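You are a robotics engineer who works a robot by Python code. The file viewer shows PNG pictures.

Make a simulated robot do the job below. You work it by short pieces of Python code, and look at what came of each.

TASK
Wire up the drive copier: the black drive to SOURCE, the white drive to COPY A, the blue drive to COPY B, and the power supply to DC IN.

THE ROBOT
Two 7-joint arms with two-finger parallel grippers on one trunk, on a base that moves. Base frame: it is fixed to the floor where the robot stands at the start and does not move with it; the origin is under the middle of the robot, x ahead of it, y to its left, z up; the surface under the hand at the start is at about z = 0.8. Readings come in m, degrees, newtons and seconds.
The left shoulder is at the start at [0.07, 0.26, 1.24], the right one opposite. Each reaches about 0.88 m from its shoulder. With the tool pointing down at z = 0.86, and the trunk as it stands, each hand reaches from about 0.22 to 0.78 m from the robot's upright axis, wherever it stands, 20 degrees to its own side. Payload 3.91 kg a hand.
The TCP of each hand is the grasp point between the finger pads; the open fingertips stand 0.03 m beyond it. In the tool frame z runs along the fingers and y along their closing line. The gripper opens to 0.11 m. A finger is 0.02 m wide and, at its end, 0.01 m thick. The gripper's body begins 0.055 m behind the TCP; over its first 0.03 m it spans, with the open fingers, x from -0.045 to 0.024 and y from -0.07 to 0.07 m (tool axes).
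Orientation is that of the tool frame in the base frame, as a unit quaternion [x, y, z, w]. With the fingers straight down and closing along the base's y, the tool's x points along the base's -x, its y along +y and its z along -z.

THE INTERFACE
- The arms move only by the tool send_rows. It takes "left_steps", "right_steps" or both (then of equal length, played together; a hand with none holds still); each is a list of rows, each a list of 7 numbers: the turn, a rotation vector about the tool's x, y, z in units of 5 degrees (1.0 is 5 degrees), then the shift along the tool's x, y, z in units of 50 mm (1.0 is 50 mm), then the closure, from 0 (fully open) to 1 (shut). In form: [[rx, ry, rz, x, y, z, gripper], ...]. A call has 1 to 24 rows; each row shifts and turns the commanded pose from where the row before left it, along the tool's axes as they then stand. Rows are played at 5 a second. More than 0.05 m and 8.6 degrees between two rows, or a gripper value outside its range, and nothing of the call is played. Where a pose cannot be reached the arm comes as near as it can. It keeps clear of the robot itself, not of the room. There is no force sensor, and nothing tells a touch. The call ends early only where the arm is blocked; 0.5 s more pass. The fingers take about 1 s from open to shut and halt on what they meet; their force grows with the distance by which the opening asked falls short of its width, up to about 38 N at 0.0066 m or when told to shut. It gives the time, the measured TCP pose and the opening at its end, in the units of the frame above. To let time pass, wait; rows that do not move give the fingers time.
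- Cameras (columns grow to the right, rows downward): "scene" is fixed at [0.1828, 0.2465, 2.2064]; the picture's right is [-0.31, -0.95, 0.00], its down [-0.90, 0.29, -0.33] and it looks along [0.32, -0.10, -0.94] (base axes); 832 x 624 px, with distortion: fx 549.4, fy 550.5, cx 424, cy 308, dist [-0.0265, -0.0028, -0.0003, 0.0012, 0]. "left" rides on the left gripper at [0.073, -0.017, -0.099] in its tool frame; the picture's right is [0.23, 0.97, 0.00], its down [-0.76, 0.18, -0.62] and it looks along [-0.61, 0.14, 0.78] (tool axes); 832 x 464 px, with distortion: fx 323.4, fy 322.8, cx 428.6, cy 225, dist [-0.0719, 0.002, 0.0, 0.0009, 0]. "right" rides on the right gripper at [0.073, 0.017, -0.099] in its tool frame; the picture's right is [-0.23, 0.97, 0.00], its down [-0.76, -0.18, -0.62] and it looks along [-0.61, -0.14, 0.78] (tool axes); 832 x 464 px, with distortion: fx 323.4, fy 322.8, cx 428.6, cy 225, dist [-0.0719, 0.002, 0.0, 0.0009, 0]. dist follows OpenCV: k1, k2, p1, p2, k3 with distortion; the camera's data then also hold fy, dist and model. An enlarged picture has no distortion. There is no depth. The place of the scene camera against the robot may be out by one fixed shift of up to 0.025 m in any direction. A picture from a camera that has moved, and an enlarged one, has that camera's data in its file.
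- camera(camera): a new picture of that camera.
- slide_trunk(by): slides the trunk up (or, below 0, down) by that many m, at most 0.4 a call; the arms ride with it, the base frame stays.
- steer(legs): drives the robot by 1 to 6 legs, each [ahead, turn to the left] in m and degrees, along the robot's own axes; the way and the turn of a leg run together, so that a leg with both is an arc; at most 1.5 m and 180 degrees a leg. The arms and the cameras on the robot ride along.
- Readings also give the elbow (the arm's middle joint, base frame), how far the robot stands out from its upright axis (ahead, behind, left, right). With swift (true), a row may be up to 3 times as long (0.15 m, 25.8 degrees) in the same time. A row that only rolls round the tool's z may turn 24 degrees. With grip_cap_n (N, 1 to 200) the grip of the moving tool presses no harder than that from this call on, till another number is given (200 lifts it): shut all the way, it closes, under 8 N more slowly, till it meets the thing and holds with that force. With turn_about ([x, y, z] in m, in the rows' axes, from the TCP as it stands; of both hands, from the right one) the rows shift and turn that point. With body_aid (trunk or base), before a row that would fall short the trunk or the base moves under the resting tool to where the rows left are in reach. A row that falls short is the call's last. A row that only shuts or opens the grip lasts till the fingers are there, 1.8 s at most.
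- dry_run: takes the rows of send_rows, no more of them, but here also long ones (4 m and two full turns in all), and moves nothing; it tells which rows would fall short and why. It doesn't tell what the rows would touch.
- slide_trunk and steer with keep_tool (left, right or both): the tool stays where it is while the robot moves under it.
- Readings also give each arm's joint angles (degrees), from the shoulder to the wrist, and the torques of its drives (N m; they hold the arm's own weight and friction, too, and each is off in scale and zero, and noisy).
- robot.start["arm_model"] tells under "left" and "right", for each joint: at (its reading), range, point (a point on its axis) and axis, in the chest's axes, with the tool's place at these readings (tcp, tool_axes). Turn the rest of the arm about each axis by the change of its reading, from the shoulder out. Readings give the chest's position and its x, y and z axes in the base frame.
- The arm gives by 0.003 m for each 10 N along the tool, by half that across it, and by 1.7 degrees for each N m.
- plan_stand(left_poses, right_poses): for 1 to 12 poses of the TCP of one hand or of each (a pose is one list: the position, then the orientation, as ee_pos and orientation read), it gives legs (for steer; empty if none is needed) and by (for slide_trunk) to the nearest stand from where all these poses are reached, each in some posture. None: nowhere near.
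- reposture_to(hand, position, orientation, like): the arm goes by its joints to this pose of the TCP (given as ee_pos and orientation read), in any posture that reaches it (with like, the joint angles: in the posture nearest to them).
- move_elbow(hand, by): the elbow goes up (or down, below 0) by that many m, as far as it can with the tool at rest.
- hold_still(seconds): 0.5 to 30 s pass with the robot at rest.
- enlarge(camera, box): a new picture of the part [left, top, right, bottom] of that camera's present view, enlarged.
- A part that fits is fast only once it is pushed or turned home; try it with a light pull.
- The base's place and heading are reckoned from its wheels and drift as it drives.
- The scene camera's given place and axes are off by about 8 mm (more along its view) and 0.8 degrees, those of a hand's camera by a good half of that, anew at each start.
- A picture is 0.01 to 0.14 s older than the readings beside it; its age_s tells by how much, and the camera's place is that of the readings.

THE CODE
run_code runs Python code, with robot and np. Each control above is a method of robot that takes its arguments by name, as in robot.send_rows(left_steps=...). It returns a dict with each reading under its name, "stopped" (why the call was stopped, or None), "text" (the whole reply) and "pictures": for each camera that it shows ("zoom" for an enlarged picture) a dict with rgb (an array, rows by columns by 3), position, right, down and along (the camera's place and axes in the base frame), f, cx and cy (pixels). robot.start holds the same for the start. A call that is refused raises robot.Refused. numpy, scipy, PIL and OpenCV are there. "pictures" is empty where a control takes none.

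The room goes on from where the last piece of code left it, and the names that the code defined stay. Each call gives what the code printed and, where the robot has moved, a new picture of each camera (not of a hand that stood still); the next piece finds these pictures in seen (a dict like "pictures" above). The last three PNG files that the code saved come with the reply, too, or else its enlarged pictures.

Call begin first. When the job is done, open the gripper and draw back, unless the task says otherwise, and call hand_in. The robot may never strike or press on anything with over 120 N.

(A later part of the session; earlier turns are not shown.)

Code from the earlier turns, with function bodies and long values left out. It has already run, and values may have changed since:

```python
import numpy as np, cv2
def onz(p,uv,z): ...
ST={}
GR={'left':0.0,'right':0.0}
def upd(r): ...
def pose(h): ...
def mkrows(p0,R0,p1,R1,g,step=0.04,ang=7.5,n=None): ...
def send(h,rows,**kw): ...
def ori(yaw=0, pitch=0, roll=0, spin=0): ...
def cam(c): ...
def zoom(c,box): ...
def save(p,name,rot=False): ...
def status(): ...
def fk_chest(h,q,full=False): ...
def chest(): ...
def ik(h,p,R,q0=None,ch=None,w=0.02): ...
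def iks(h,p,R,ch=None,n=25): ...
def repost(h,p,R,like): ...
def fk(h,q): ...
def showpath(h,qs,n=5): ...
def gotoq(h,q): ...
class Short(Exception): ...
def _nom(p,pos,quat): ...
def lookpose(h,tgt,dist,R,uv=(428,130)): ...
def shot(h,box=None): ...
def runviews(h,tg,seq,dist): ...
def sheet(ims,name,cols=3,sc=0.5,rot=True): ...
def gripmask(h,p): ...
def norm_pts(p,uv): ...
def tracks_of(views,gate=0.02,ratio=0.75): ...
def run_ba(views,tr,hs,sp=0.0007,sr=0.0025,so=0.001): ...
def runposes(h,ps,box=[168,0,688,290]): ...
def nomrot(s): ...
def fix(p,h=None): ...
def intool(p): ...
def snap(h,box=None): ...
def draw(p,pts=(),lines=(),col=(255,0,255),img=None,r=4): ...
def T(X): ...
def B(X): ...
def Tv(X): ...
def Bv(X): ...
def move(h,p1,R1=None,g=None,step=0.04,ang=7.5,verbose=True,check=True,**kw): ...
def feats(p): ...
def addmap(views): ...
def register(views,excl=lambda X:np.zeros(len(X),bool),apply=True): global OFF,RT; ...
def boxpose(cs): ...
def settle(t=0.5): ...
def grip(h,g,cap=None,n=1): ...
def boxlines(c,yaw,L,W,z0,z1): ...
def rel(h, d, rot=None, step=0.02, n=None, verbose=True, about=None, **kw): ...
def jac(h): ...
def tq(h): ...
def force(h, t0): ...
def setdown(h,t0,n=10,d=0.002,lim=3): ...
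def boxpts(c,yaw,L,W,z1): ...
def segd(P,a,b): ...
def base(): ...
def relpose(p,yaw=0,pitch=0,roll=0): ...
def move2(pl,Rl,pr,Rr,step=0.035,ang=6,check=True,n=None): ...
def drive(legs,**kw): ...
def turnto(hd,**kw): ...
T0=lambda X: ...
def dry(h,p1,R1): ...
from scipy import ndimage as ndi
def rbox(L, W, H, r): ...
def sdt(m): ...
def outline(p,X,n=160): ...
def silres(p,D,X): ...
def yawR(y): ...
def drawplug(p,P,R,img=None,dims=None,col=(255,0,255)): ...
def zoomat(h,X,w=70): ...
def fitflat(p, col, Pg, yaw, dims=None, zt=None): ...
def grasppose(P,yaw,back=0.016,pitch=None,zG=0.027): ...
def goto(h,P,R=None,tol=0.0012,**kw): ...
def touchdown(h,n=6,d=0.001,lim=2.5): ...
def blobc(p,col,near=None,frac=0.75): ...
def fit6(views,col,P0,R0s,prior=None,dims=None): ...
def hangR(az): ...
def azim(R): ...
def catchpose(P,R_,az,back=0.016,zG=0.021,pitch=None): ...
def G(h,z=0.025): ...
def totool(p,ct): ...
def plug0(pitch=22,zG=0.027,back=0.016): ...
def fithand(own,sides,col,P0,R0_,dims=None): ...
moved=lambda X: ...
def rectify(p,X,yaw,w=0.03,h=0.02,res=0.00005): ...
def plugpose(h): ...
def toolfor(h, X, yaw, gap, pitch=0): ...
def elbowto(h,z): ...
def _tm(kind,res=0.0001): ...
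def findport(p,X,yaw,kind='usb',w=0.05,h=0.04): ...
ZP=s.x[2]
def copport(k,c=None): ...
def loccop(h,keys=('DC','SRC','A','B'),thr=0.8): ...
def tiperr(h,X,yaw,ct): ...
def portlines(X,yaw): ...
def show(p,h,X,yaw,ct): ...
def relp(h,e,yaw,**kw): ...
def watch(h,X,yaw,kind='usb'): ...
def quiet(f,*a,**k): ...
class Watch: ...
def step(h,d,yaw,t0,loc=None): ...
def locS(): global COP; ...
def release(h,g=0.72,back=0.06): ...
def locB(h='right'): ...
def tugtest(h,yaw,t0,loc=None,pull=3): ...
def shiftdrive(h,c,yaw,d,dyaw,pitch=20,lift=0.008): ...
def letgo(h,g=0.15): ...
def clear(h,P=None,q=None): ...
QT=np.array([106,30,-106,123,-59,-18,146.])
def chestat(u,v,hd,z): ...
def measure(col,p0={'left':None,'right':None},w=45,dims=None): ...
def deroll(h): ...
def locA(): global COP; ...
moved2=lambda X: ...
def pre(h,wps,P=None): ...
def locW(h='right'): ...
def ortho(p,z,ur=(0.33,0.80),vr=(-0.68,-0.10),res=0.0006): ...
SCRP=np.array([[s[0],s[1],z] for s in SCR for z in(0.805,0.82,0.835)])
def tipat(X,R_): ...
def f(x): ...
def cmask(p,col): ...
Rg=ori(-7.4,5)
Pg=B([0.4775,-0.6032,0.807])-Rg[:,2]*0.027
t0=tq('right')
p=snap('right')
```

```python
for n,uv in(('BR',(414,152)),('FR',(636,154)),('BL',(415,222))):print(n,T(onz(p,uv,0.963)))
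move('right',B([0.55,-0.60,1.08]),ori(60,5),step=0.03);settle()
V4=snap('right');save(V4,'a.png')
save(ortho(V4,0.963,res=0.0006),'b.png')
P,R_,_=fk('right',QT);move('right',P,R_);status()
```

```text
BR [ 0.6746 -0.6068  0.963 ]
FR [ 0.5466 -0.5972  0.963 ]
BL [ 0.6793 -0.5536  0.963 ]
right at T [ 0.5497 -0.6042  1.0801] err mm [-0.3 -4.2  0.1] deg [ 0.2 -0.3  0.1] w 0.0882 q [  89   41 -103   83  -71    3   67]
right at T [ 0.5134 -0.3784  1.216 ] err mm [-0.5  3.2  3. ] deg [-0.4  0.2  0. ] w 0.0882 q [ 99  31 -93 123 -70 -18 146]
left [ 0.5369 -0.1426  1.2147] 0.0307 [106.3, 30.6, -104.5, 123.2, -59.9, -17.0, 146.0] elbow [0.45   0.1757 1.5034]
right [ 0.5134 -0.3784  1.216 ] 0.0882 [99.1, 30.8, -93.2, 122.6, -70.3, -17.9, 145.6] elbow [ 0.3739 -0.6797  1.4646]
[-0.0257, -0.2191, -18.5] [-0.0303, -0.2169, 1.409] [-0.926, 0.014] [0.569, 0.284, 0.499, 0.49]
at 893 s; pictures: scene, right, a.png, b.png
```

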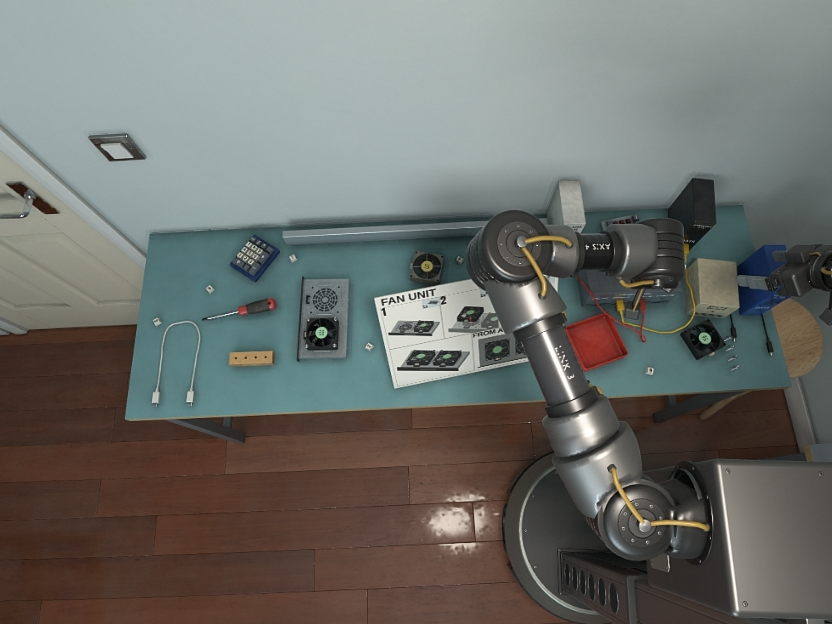

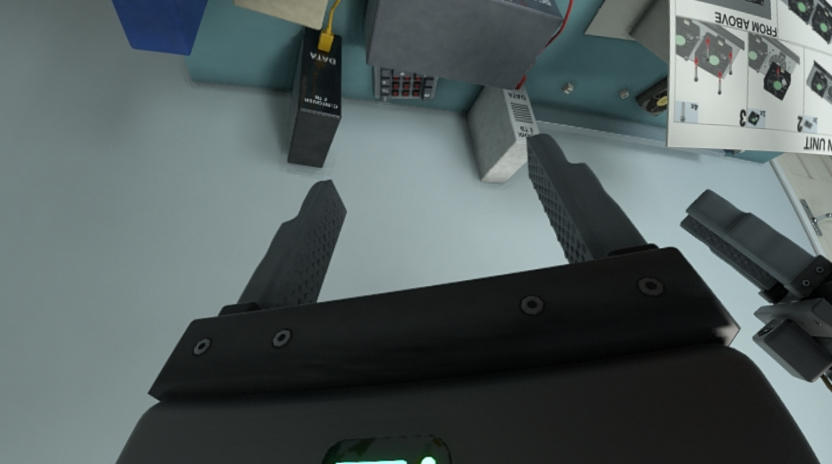

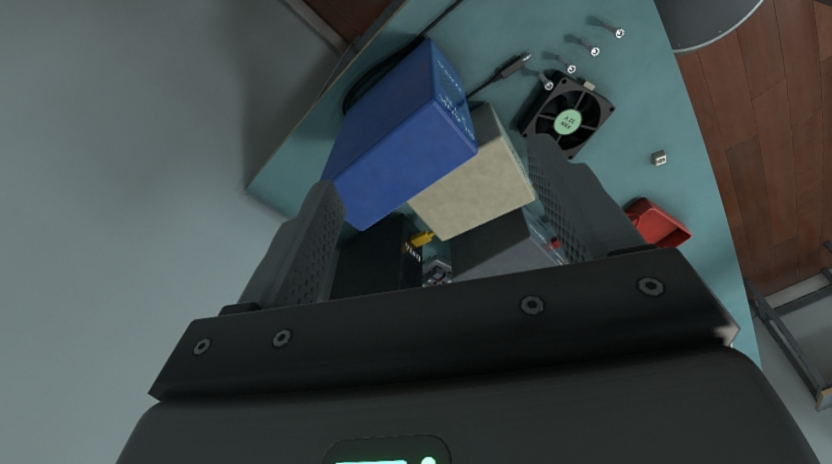

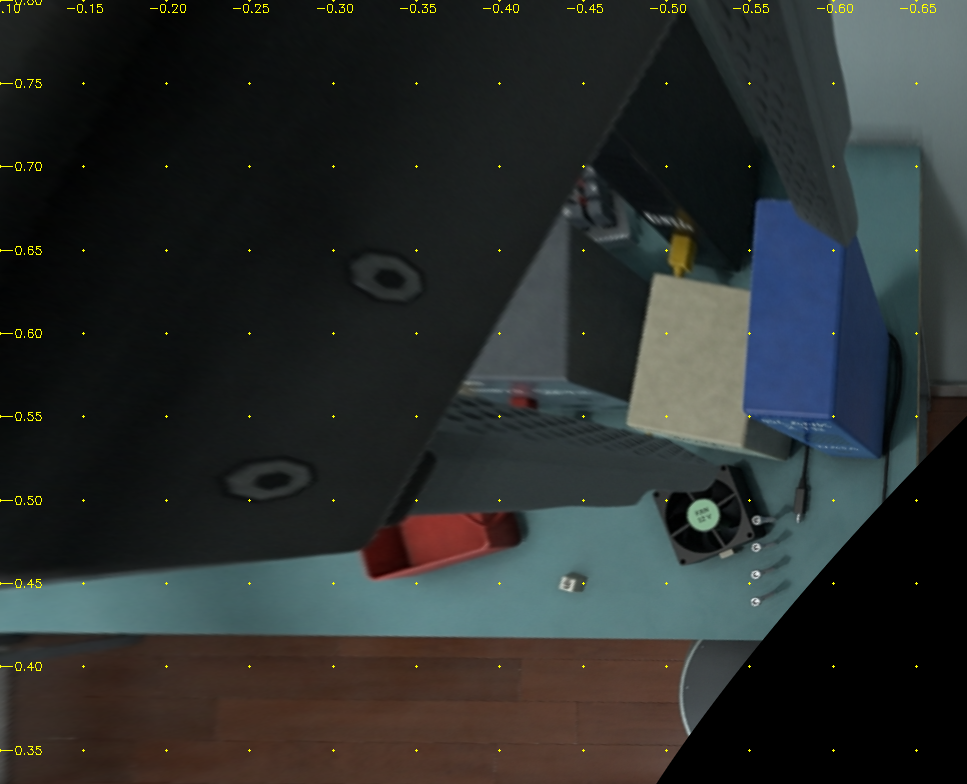

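```python
BP=np.array([0.550,-0.572,ZP]);BY=-4.0
turnto(90)
drive([[1.16,0]])
turnto(0)
print(base())
GR['left']=0.70;GR['right']=0.70
r=upd(robot.slide_trunk(by=-0.09))
move2(*relpose([0.45,0.16,1.03],-105,20),*relpose([0.45,-0.16,1.03],105,20))
pL=snap('left');pR=snap('right')
```

```text
base [ 0.007 -0.21  91.601] None
base [-0.025  0.941 92.501] None
base [-0.026  0.942 -1.699] None
(np.float64(-0.02574084796676374), np.float64(0.942481462220718), np.float64(-1.6993125430232965))
left at T [0.4298 1.0899 1.0289] err [ 1.   0.8 -1.1] w 0.0327 q [  97   36 -111  116  -54    7   64] elb [0.38 1.39 1.35]
right at T [0.4193 0.7683 1.0311] err [ 0.  -0.9  1.1] w 0.0333 q [ 89  37 -98 115 -65   5  62] elb [0.35 0.46 1.32]
at 913 s; pictures: scene, right, left
```

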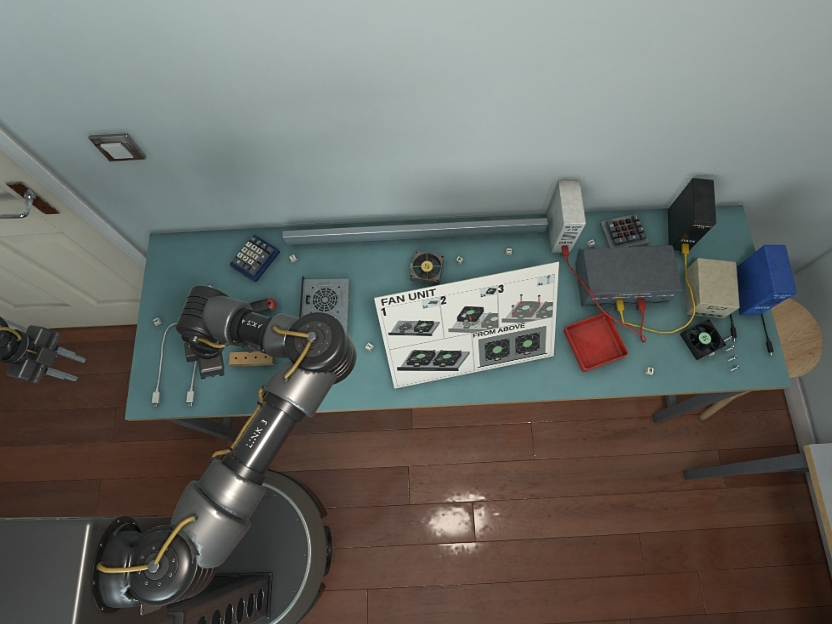

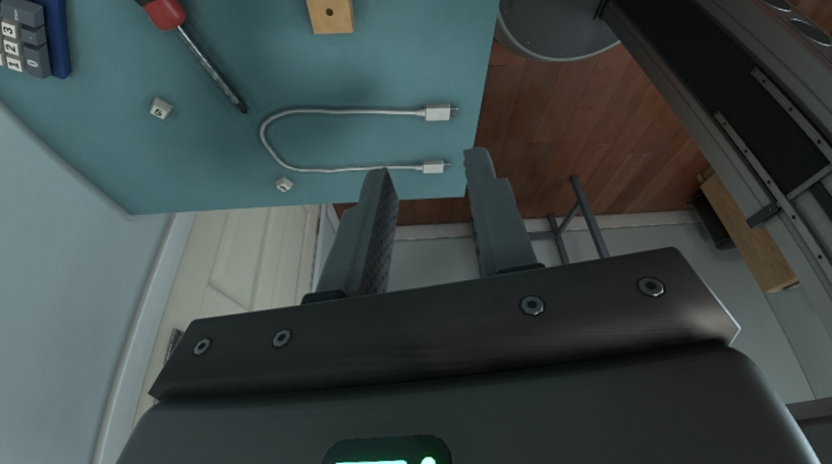

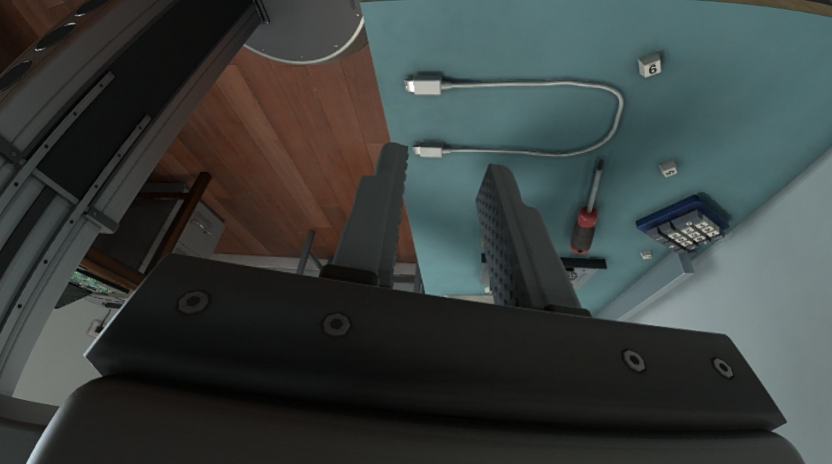

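```python
WL=T(onz(pL,(427,87),0.807));WR=T(onz(pR,(438,113),0.807));print(WL,WR,T(onz(pR,(433,167),0.807)),T(onz(pL,(432,152),0.807)))
print('key6',T(onz(pL,(651,66),0.806)),'scr',T(onz(pR,(244,110),0.806)),'U',T(onz(pL,(622,100),0.804)))
move2(B([WL[0]+0.06,WL[1]+0.01,0.94]),ori(-179,22),B([WR[0]+0.03,WR[1]-0.14,1.0]),ori(179,22));settle()
Pg=WL-[0.014,0,0];z=zoomat('left',B(WL),70);P,yw=fitflat(z,'white',Pg,-180);save(drawplug(z,B(P),yawR(yw)),'a.png')
G_,R_=grasppose(P,yw);goto('left',G_-R_[:,2]*0.04,R_)
z=zoomat('left',B(P+[0.014,0,0]),90);P,yw=fitflat(z,'white',P,yw);save(drawplug(z,B(P),yawR(yw)),'b.png')
```

```text
[0.3933 0.9875 0.807 ] [0.3913 0.903  0.807 ] [0.3953 0.9922 0.807 ] [0.3913 0.8957 0.807 ]
key6 [0.6023 1.0086 0.806 ] scr [0.5997 0.8843 0.806 ] U [0.591  0.9691 0.804 ]
left at T [0.4526 0.9967 0.94  ] err [-0.6 -0.8  0. ] w 0.0327 q [  90    0 -128   75  -57   31  -10] elb [0.43 1.16 1.33]
right at T [0.4216 0.7619 0.9997] err [ 0.3 -1.1 -0.3] w 0.0333 q [  92   18 -116   93  -71   22  -17] elb [0.4  0.58 1.35]
plug [0.3791 0.9915 0.8069] yaw -180.9 res 2.24
left at T [0.4211 0.991  0.8681] err mm [ 1.   0.2 -0.9] w 0.0327 q [  82   -1 -128   73  -56   24  -12]
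plug [0.375  0.9911 0.8069] yaw -180.0 res 2.8
at 921 s; pictures: scene, right, left, a.png, b.png
```

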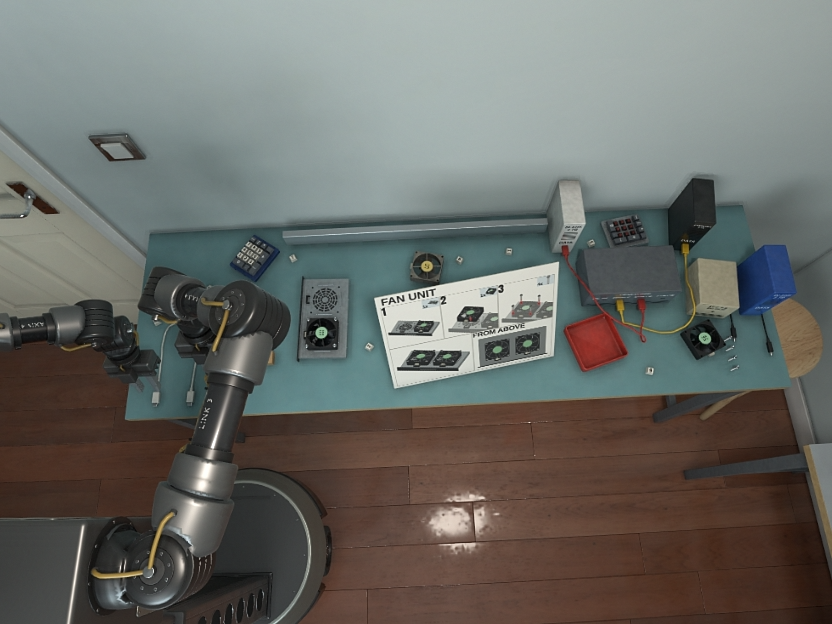

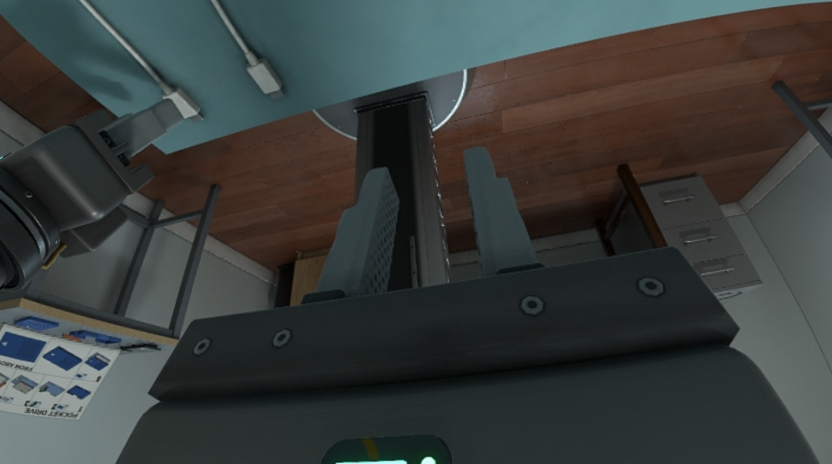

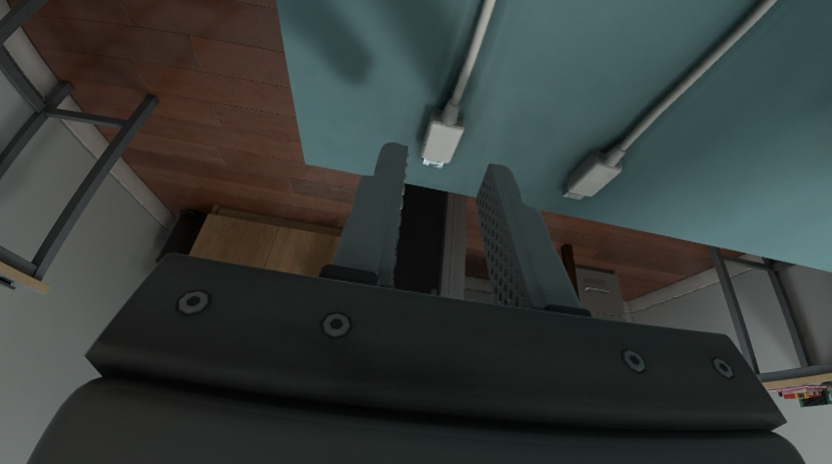

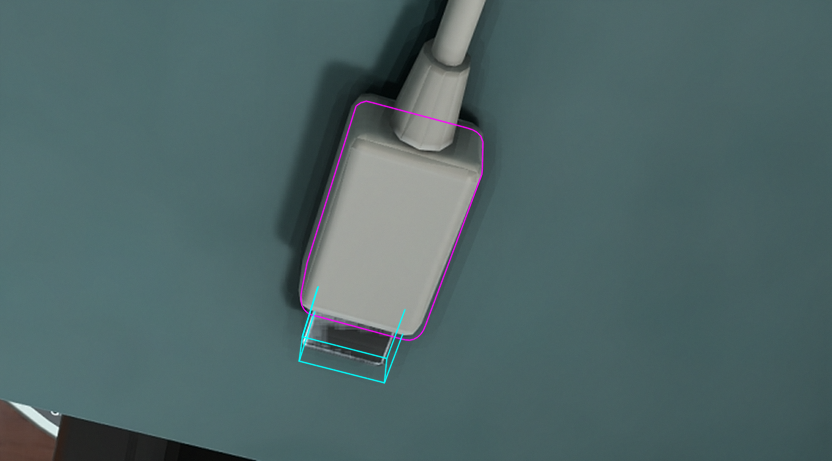

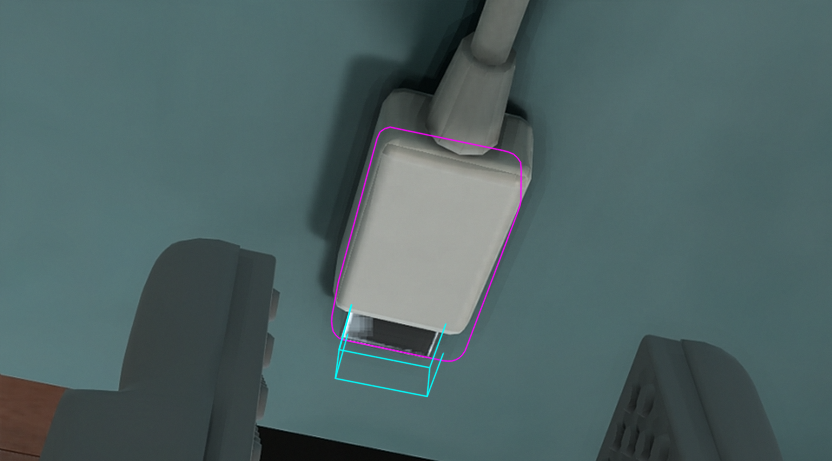

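```python
for n,uv in(('top',(420,240)),('rear',(410,120)),('side',(358,190)),('side2',(345,260)),('tip',(400,335)),('tipL',(358,325)),('table',(600,200)),('shadow',(335,150)),('finger',(190,330))):
    print(n,z['rgb'][uv[1]-2:uv[1]+3,uv[0]-2:uv[0]+3].reshape(-1,3).mean(0).round())
```

```text
top [163. 166. 160.]
rear [57. 65. 62.]
side [59. 72. 70.]
side2 [85. 96. 92.]
tip [47. 50. 50.]
tipL [130. 145. 152.]
table [ 79. 104. 106.]
shadow [44. 60. 61.]
finger [55. 66. 66.]
at 921 s; pictures: none, as the robot has not moved
```

```python
_cm2=cmask
WT=0.003
def cmask(p,col):
    if col=='white':
        a=cv2.GaussianBlur(p['rgb'].astype(np.float32),(0,0),1.3);s=a.sum(2)+1e-3
        return ndi.binary_fill_holes(ndi.binary_opening(((a[...,1]-a[...,2])/s>WT)&(s>130)&((a[...,1]-a[...,0])/s<0.075),iterations=2))
    return _cm2(p,col)
P,yw=fitflat(z,'white',np.array([0.379,0.9915,0.807]),-180)
im=drawplug(z,B(P),yawR(yw));m=cmask(z,'white');sheet([im,np.dstack([m*255]*3).astype(np.uint8)],'a.png',2,0.7,False)
```

```text
plug [0.38   0.992  0.8069] yaw -182.1 res 0.97
at 921 s; pictures: a.png
```

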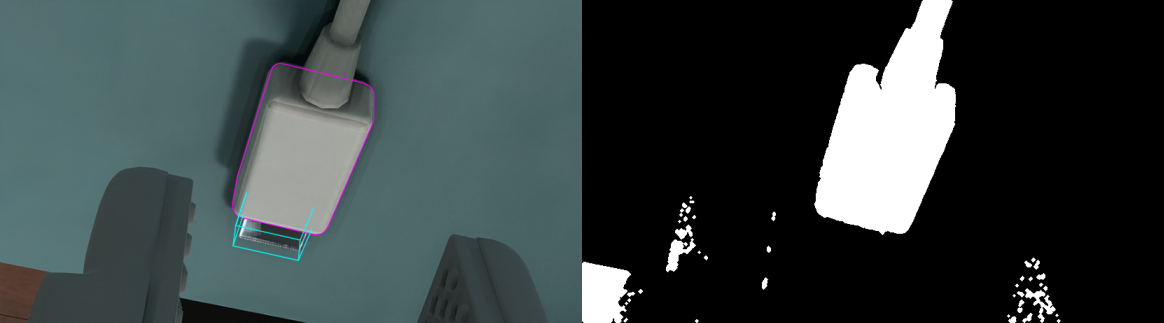

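```python
def pickat(h,P,yw,g1=0.8):
    G_,R_=grasppose(P,yw);goto(h,G_+[0,0,0.003],R_,step=0.015)
    touchdown(h,n=7);rel(h,[0,0,0.002],n=1,verbose=False);settle();print(T(pose(h)[0]),T(G_))
    grip(h,g1);grip(h,1.0);settle()
pickat('left',P,yw)
rel('left',[0.0,0.003,0.025],step=0.01)
rel('left',[0.025,0.03,0.07],step=0.015)
rel('left',[0.02,0.055,0.02],step=0.015);settle()
z=zoomat('right',B(WR),60);P,yw=fitflat(z,'white',WR-[0.014,0,0],180);save(drawplug(z,B(P),yawR(yw)),'a.png')
```

```text
left at T [0.4054 0.9911 0.8349] err mm [-0.7  0.1  0. ] w 0.0327 q [  79   -2 -128   73  -56   21  -13]
  z 0.8337 [ 0.1  0.6 -0.3]
  z 0.8329 [ 0.1 -0.2  0.5]
  z 0.8315 [ 0.7 -0.1 -0.9]
  z 0.8324 [-0.6  0.7 -0.3]
  z 0.8323 [-0.3 -1.2 -5.5]
[0.4047 0.9926 0.8316] [0.4061 0.991  0.8319]
left width 0.0218 None
left width 0.0158 None
left at T [0.405  0.9955 0.8564] moved mm [ 0.1  3.2 24.7] w 0.0158
left at T [0.4312 1.0258 0.9268] moved mm [26.1 30.2 70.4] w 0.0158
left at T [0.4501 1.0793 0.9465] moved mm [18.9 53.5 19.7] w 0.0158
plug [0.3799 0.9023 0.8069] yaw 178.1 res 0.66
at 935 s; pictures: scene, left, a.png
```

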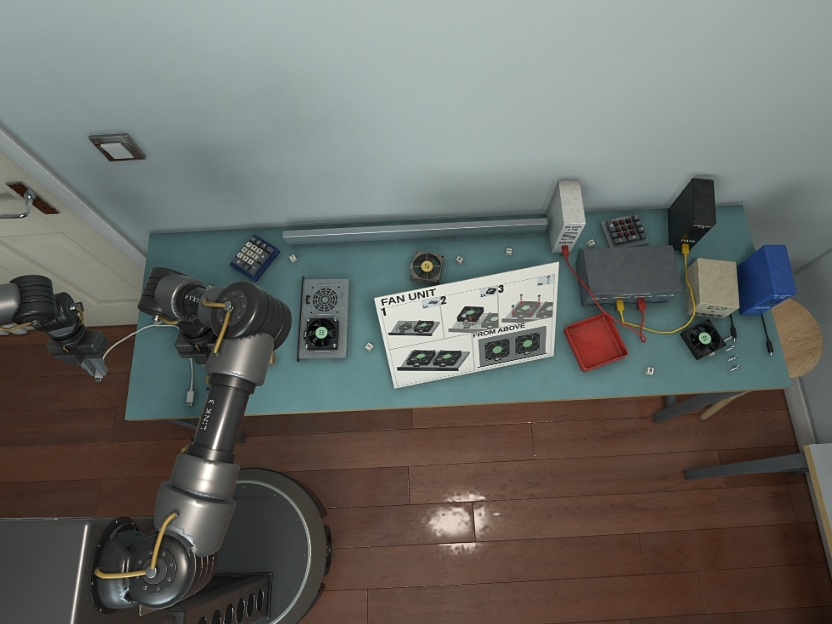

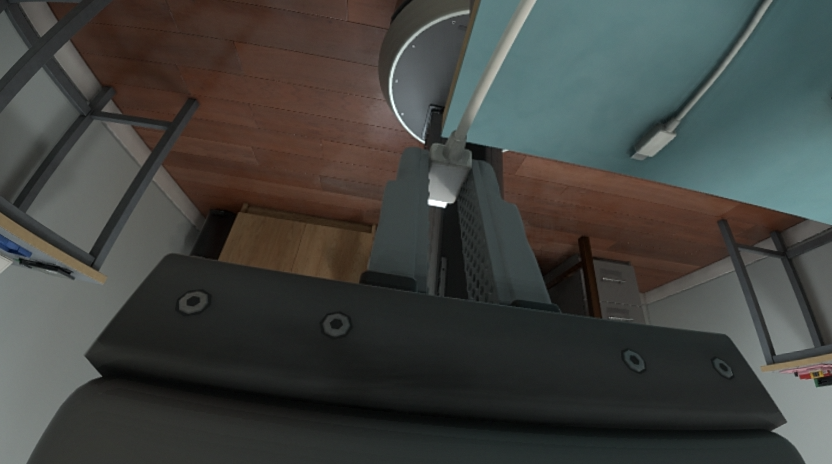

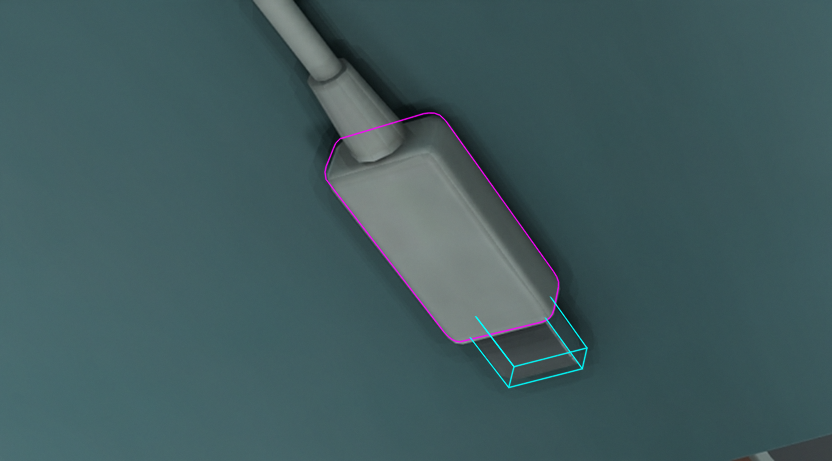

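```python
rel('left',[0.0,0.015,0.0],step=0.015)
G_,R_=grasppose(P,yw);goto('right',G_-R_[:,2]*0.04,R_)
z=zoomat('right',B(P+[0.014,0,0]),90);P,yw=fitflat(z,'white',P,yw);save(drawplug(z,B(P),yawR(yw)),'a.png')
pickat('right',P,yw)
rel('right',[0.0,0.0,0.025],step=0.01)
rel('right',[0.02,0.0,0.06],step=0.015)
move2(B([0.47,1.10,1.01]),None,B([0.47,0.89,1.01]),None,step=0.015)
```

```text
left at T [0.45   1.0954 0.9471] moved mm [ 0.  16.2  0.7] w 0.0158
right at T [0.4214 0.9011 0.8685] err mm [ 0.5  0.2 -0.5] w 0.0333 q [  79   -5 -120   66  -65   22  -17]
plug [0.3794 0.9014 0.8069] yaw 184.9 res 0.95
right at T [0.4065 0.9023 0.8356] err mm [ 1.1 -1.3  0.7] w 0.0333 q [  76   -8 -124   64  -64   22  -23]
  z 0.8334 [-0.4 -0.4  0.9]
  z 0.8328 [-0.2 -0.4  0.5]
  z 0.8323 [-0.1 -0.5  0.6]
  z 0.8323 [-0.4 -0.2  1.3]
  z 0.8321 [-0.1 -0.1 -2.3]
  z 0.832 [-1.1  0.6 -5.5]
[0.4052 0.9031 0.8321] [0.4054 0.9036 0.8319]
right width 0.0225 None
right width 0.0157 None
right at T [0.4042 0.904  0.8556] moved mm [-1.3  0.6 24.4] w 0.0157
right at T [0.4256 0.9036 0.9153] moved mm [21.4 -0.4 59.7] w 0.0157
left at T [0.4706 1.1001 1.01  ] err [0.6 0.1 0. ] w 0.0158 q [ 100   15 -124   87  -67   32  -21] elb [0.42 1.26 1.37]
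right at T [0.4704 0.8906 1.0107] err [0.4 0.6 0.7] w 0.0157 q [  97   -6 -121   70  -71   38  -23] elb [0.41 0.73 1.36]
at 957 s; pictures: scene, right, left, a.png
```

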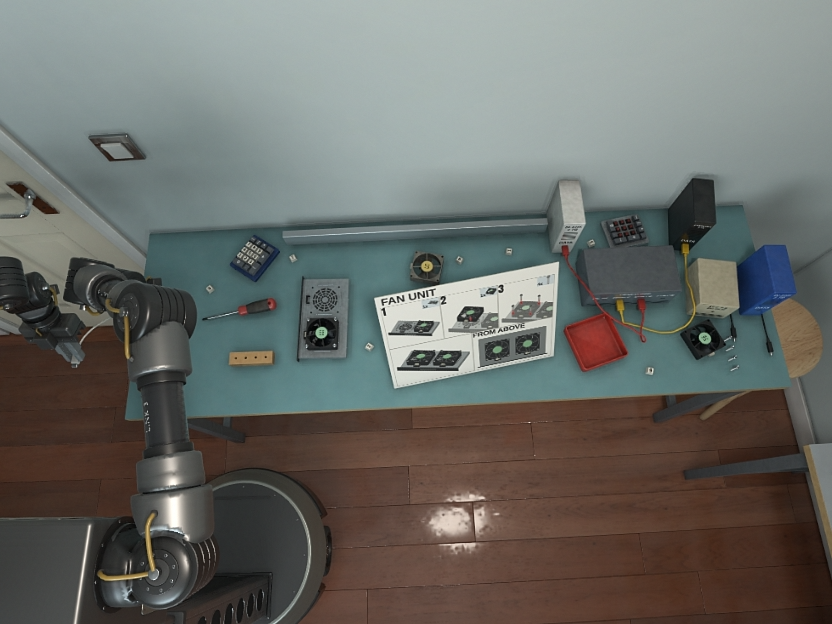

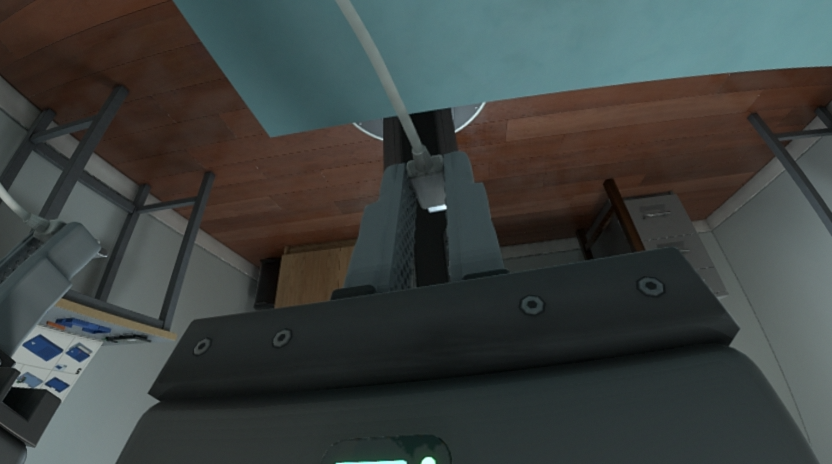

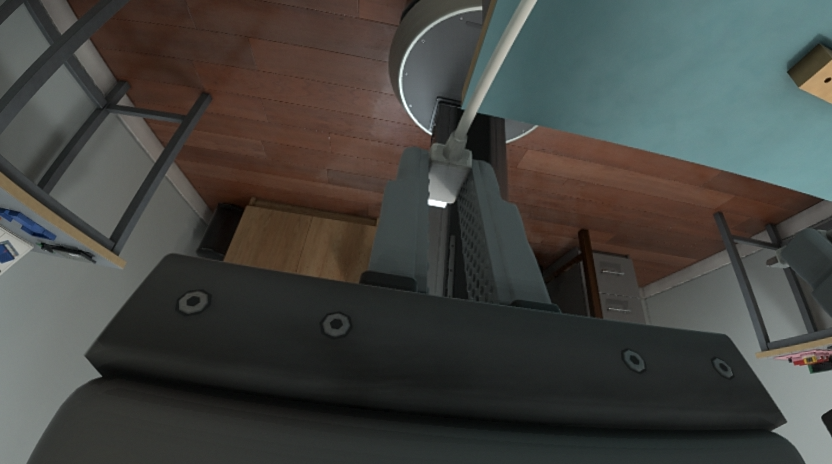

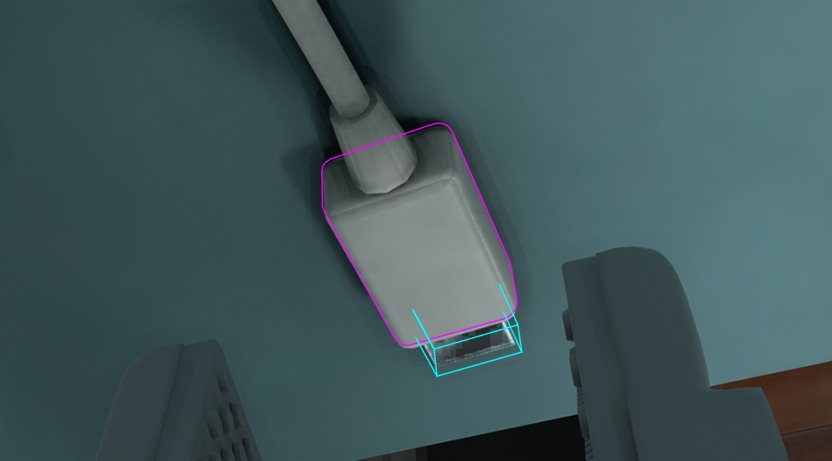

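```python
r=upd(robot.slide_trunk(by=0.10))
move2(*relpose([0.51,0.115,1.17],-140,28),*relpose([0.51,-0.115,1.17],140,28),step=0.02,ang=5)
move2(*relpose([0.50,0.10,1.19],-90,45),*relpose([0.50,-0.10,1.19],90,45),step=0.02,ang=5)
move2(*relpose([0.50,0.11,1.27],-40,30),*relpose([0.50,-0.11,1.27],40,30),step=0.02,ang=5)
save(snap('left'),'a.png',True);save(cam('scene'),'b.png')
turnto(90)
drive([[-1.22,0.0]])
turnto(0)
pL=snap('left');pR=snap('right');moved3=lambda X:moved2(X)|((X[:,1]<-0.5)&(X[:,0]>0.42));x=register([pL,pR],moved3)
```

```text
left at T [0.4871 1.0406 1.1733] err [-0.2 -2.6  3.3] w 0.0158 q [  98   21 -106   86  -68   35   19] elb [0.42 1.3  1.46]
right at T [0.4798 0.8135 1.1706] err [-1.   0.2  0.6] w 0.0157 q [  97   21 -105   85  -70   35   18] elb [0.4  0.56 1.46]
left at T [0.477  1.0282 1.1868] err [ 0.1 -0.3 -3.2] w 0.0158 q [ 82  42 -87 110 -48  11  70] elb [0.36 1.42 1.39]
right at T [0.4709 0.828  1.1905] err [-0.4 -0.6  0.5] w 0.0157 q [ 80  41 -84 110 -50  10  69] elb [0.33 0.45 1.38]
left at T [0.4773 1.0398 1.2718] err [0.2 1.3 1.8] w 0.0158 q [105  32 -92 126 -70 -11 145] elb [0.38 1.36 1.51]
right at T [0.4725 0.819  1.2694] err [ 1.5  0.4 -0.6] w 0.0157 q [104  30 -91 125 -72 -11 146] elb [0.36 0.51 1.51]
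base [-0.026  0.943 91.301] None
base [-0.006 -0.274 90.401] None
base [-0.006 -0.276 -1.999] None
register: matches 66 inliers 25 shift mm [20.2  0.7] deg -0.73 span [0.34 0.57 0.22]
at 982 s; pictures: scene, right, left, a.png, b.png
```

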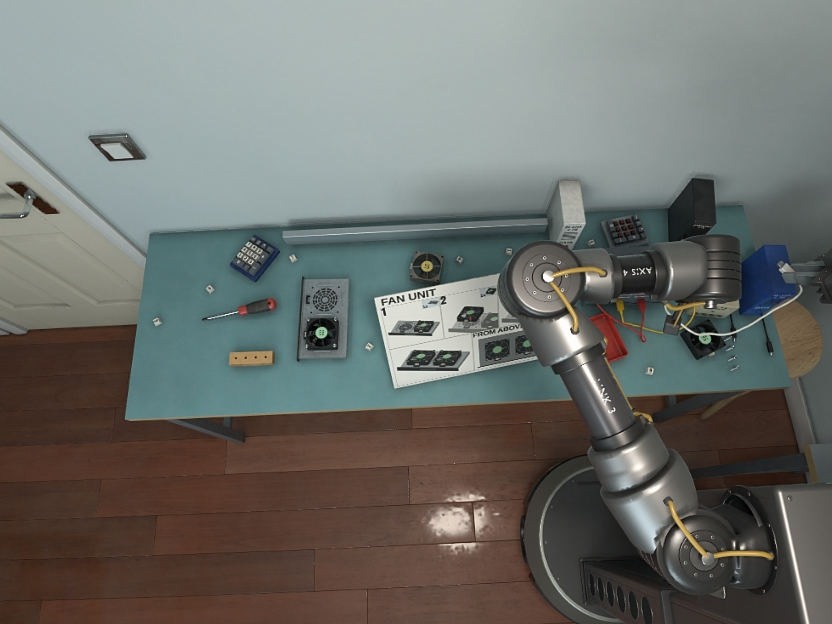

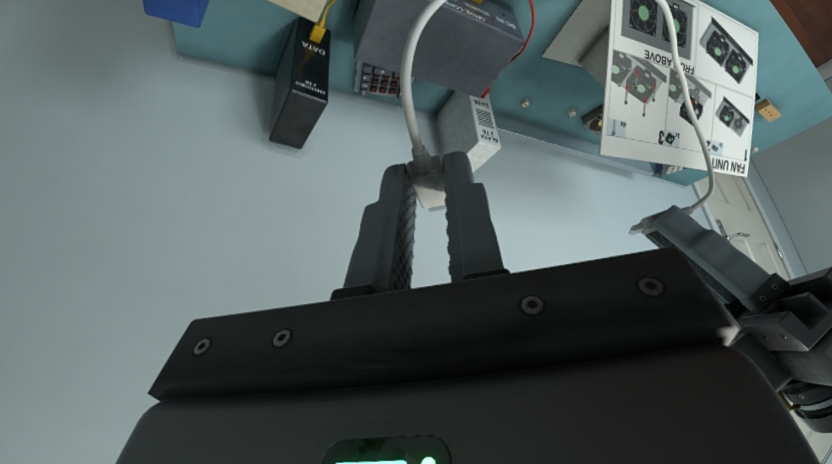

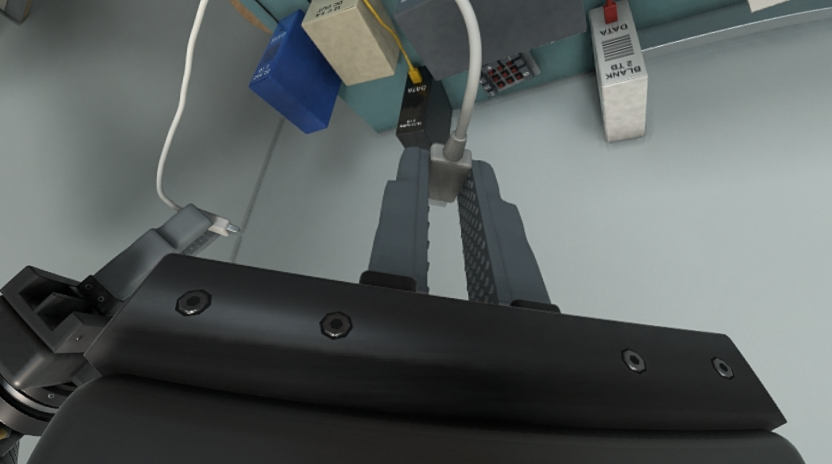

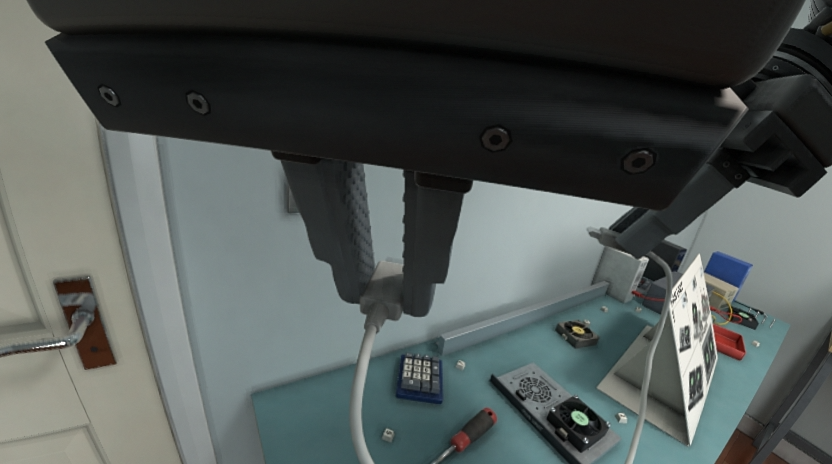

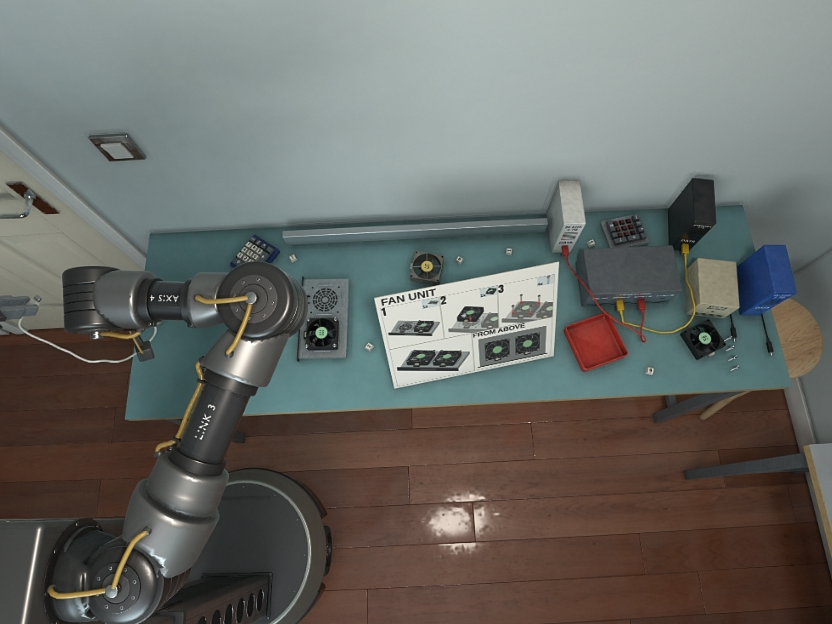

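```python
print(base())
move2(*relpose([0.50,0.065,1.22],-48,25),*relpose([0.50,-0.065,1.22],48,25),step=0.02,ang=5);settle()
ims=measure('white');sheet(ims,'a.png',2,0.8,False)
```

```text
(np.float64(-0.022128826078323494), np.float64(-0.2844036793502414), np.float64(-1.2743118976266032))
left at T [ 0.4803 -0.23    1.2222] err [1.1 0.5 2.2] w 0.0158 q [ 99  24 -93 119 -69 -11 136] elb [0.41 0.09 1.48]
right at T [ 0.4773 -0.3613  1.2201] err [ 1.  -0.8  0.1] w 0.0157 q [ 98  23 -92 118 -70 -12 136] elb [ 0.4  -0.68  1.47]
body front [-14.9  -0.   34.9] pitch 21.2 roll/yaw [0.2 0. ] offs [-1.2  0.8 -0.4] used [63, 87]
body front [-32.1  -5.7  51.9] pitch -6.7 roll/yaw [-2.4 -1.6] offs [ 21.5   0.3 -26.4] used [97, 71]
at 985 s; pictures: scene, right, left, a.png
```

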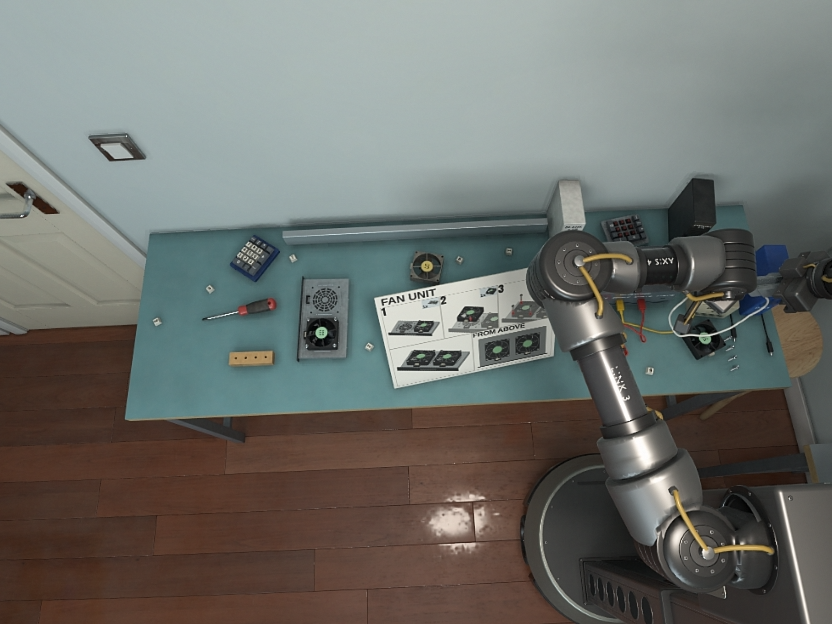

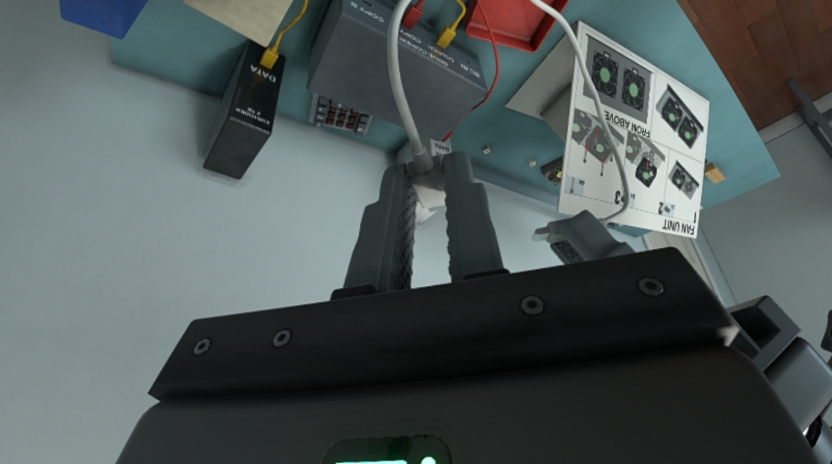

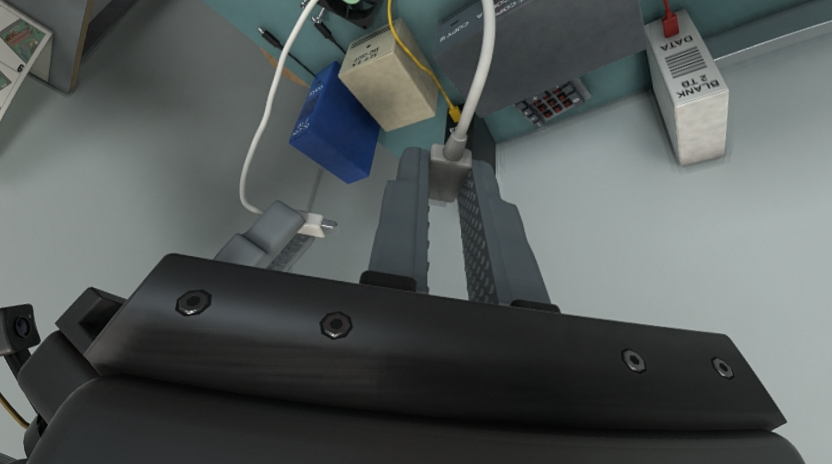

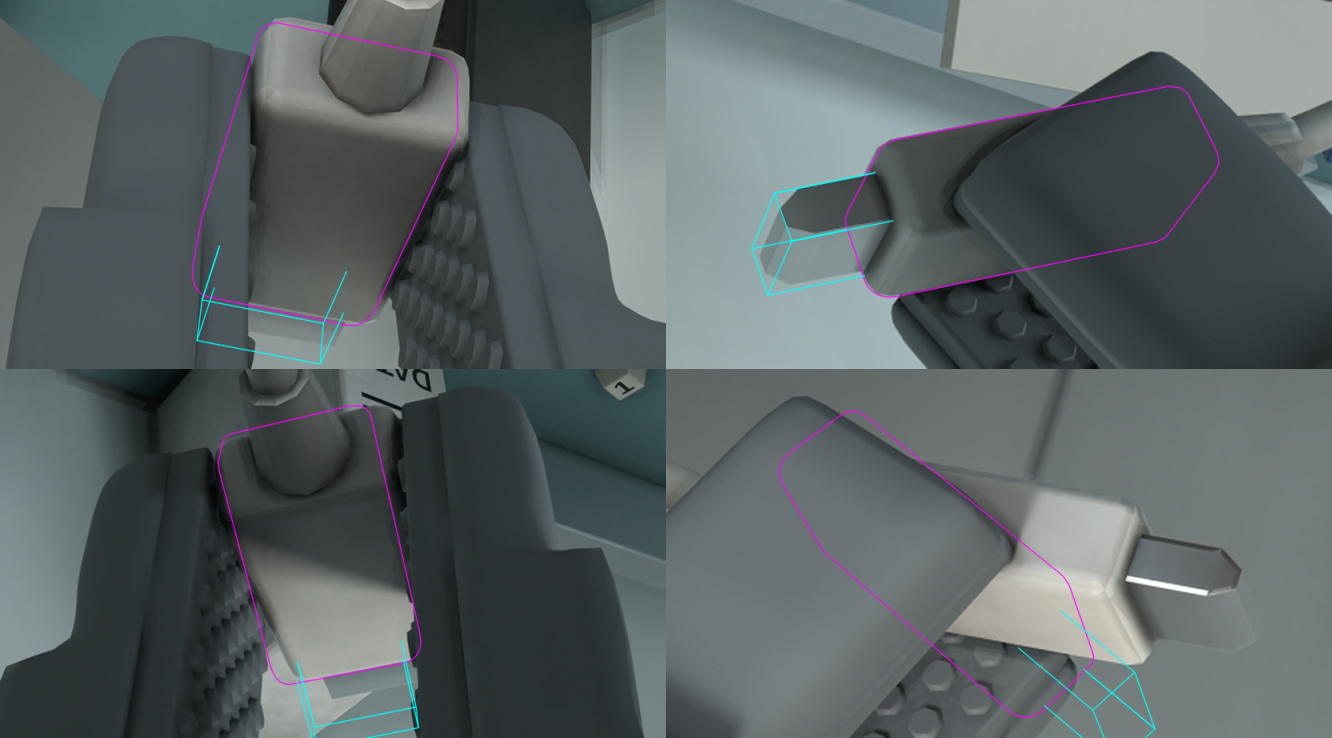

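```python
ownb={'left':[380,140,510,212],'right':[365,148,495,220]}
def handviews(h,w=45,p0=None):
    o='right' if h=='left' else 'left';own=snap(h,ownb[h]);P0,R0_=p0 or plug0();Pt,Rt=own['ctool']
    side=zoomat(o,Pt+Rt@(P0-R0_[:,0]*0.008),w);return [intool(own),totool(side,own['ctool'])]
def stretch(p,grid=True):
    a=p['rgb'].astype(np.float32);lo,hi=np.percentile(a,[0.5,99.7]);im=(np.clip((a-lo)/(hi-lo),0,1)**0.8*255).astype(np.uint8)
    im=np.ascontiguousarray(im)
    if grid:
        for x in range(100,832,100):
            for y in range(100,460,100):cv2.drawMarker(im,(x,y),(255,255,0),cv2.MARKER_CROSS,5,1)
    return im
HV={h:handviews(h) for h in('left','right')}
save(np.vstack([stretch(v) for v in HV['left']]),'a.png');save(np.vstack([stretch(v) for v in HV['right']]),'b.png');print([v['rgb'].shape for v in HV['left']+HV['right']])
```

```text
[(461, 832, 3), (461, 832, 3), (461, 832, 3), (461, 832, 3)]
at 985 s; pictures: a.png, b.png
```

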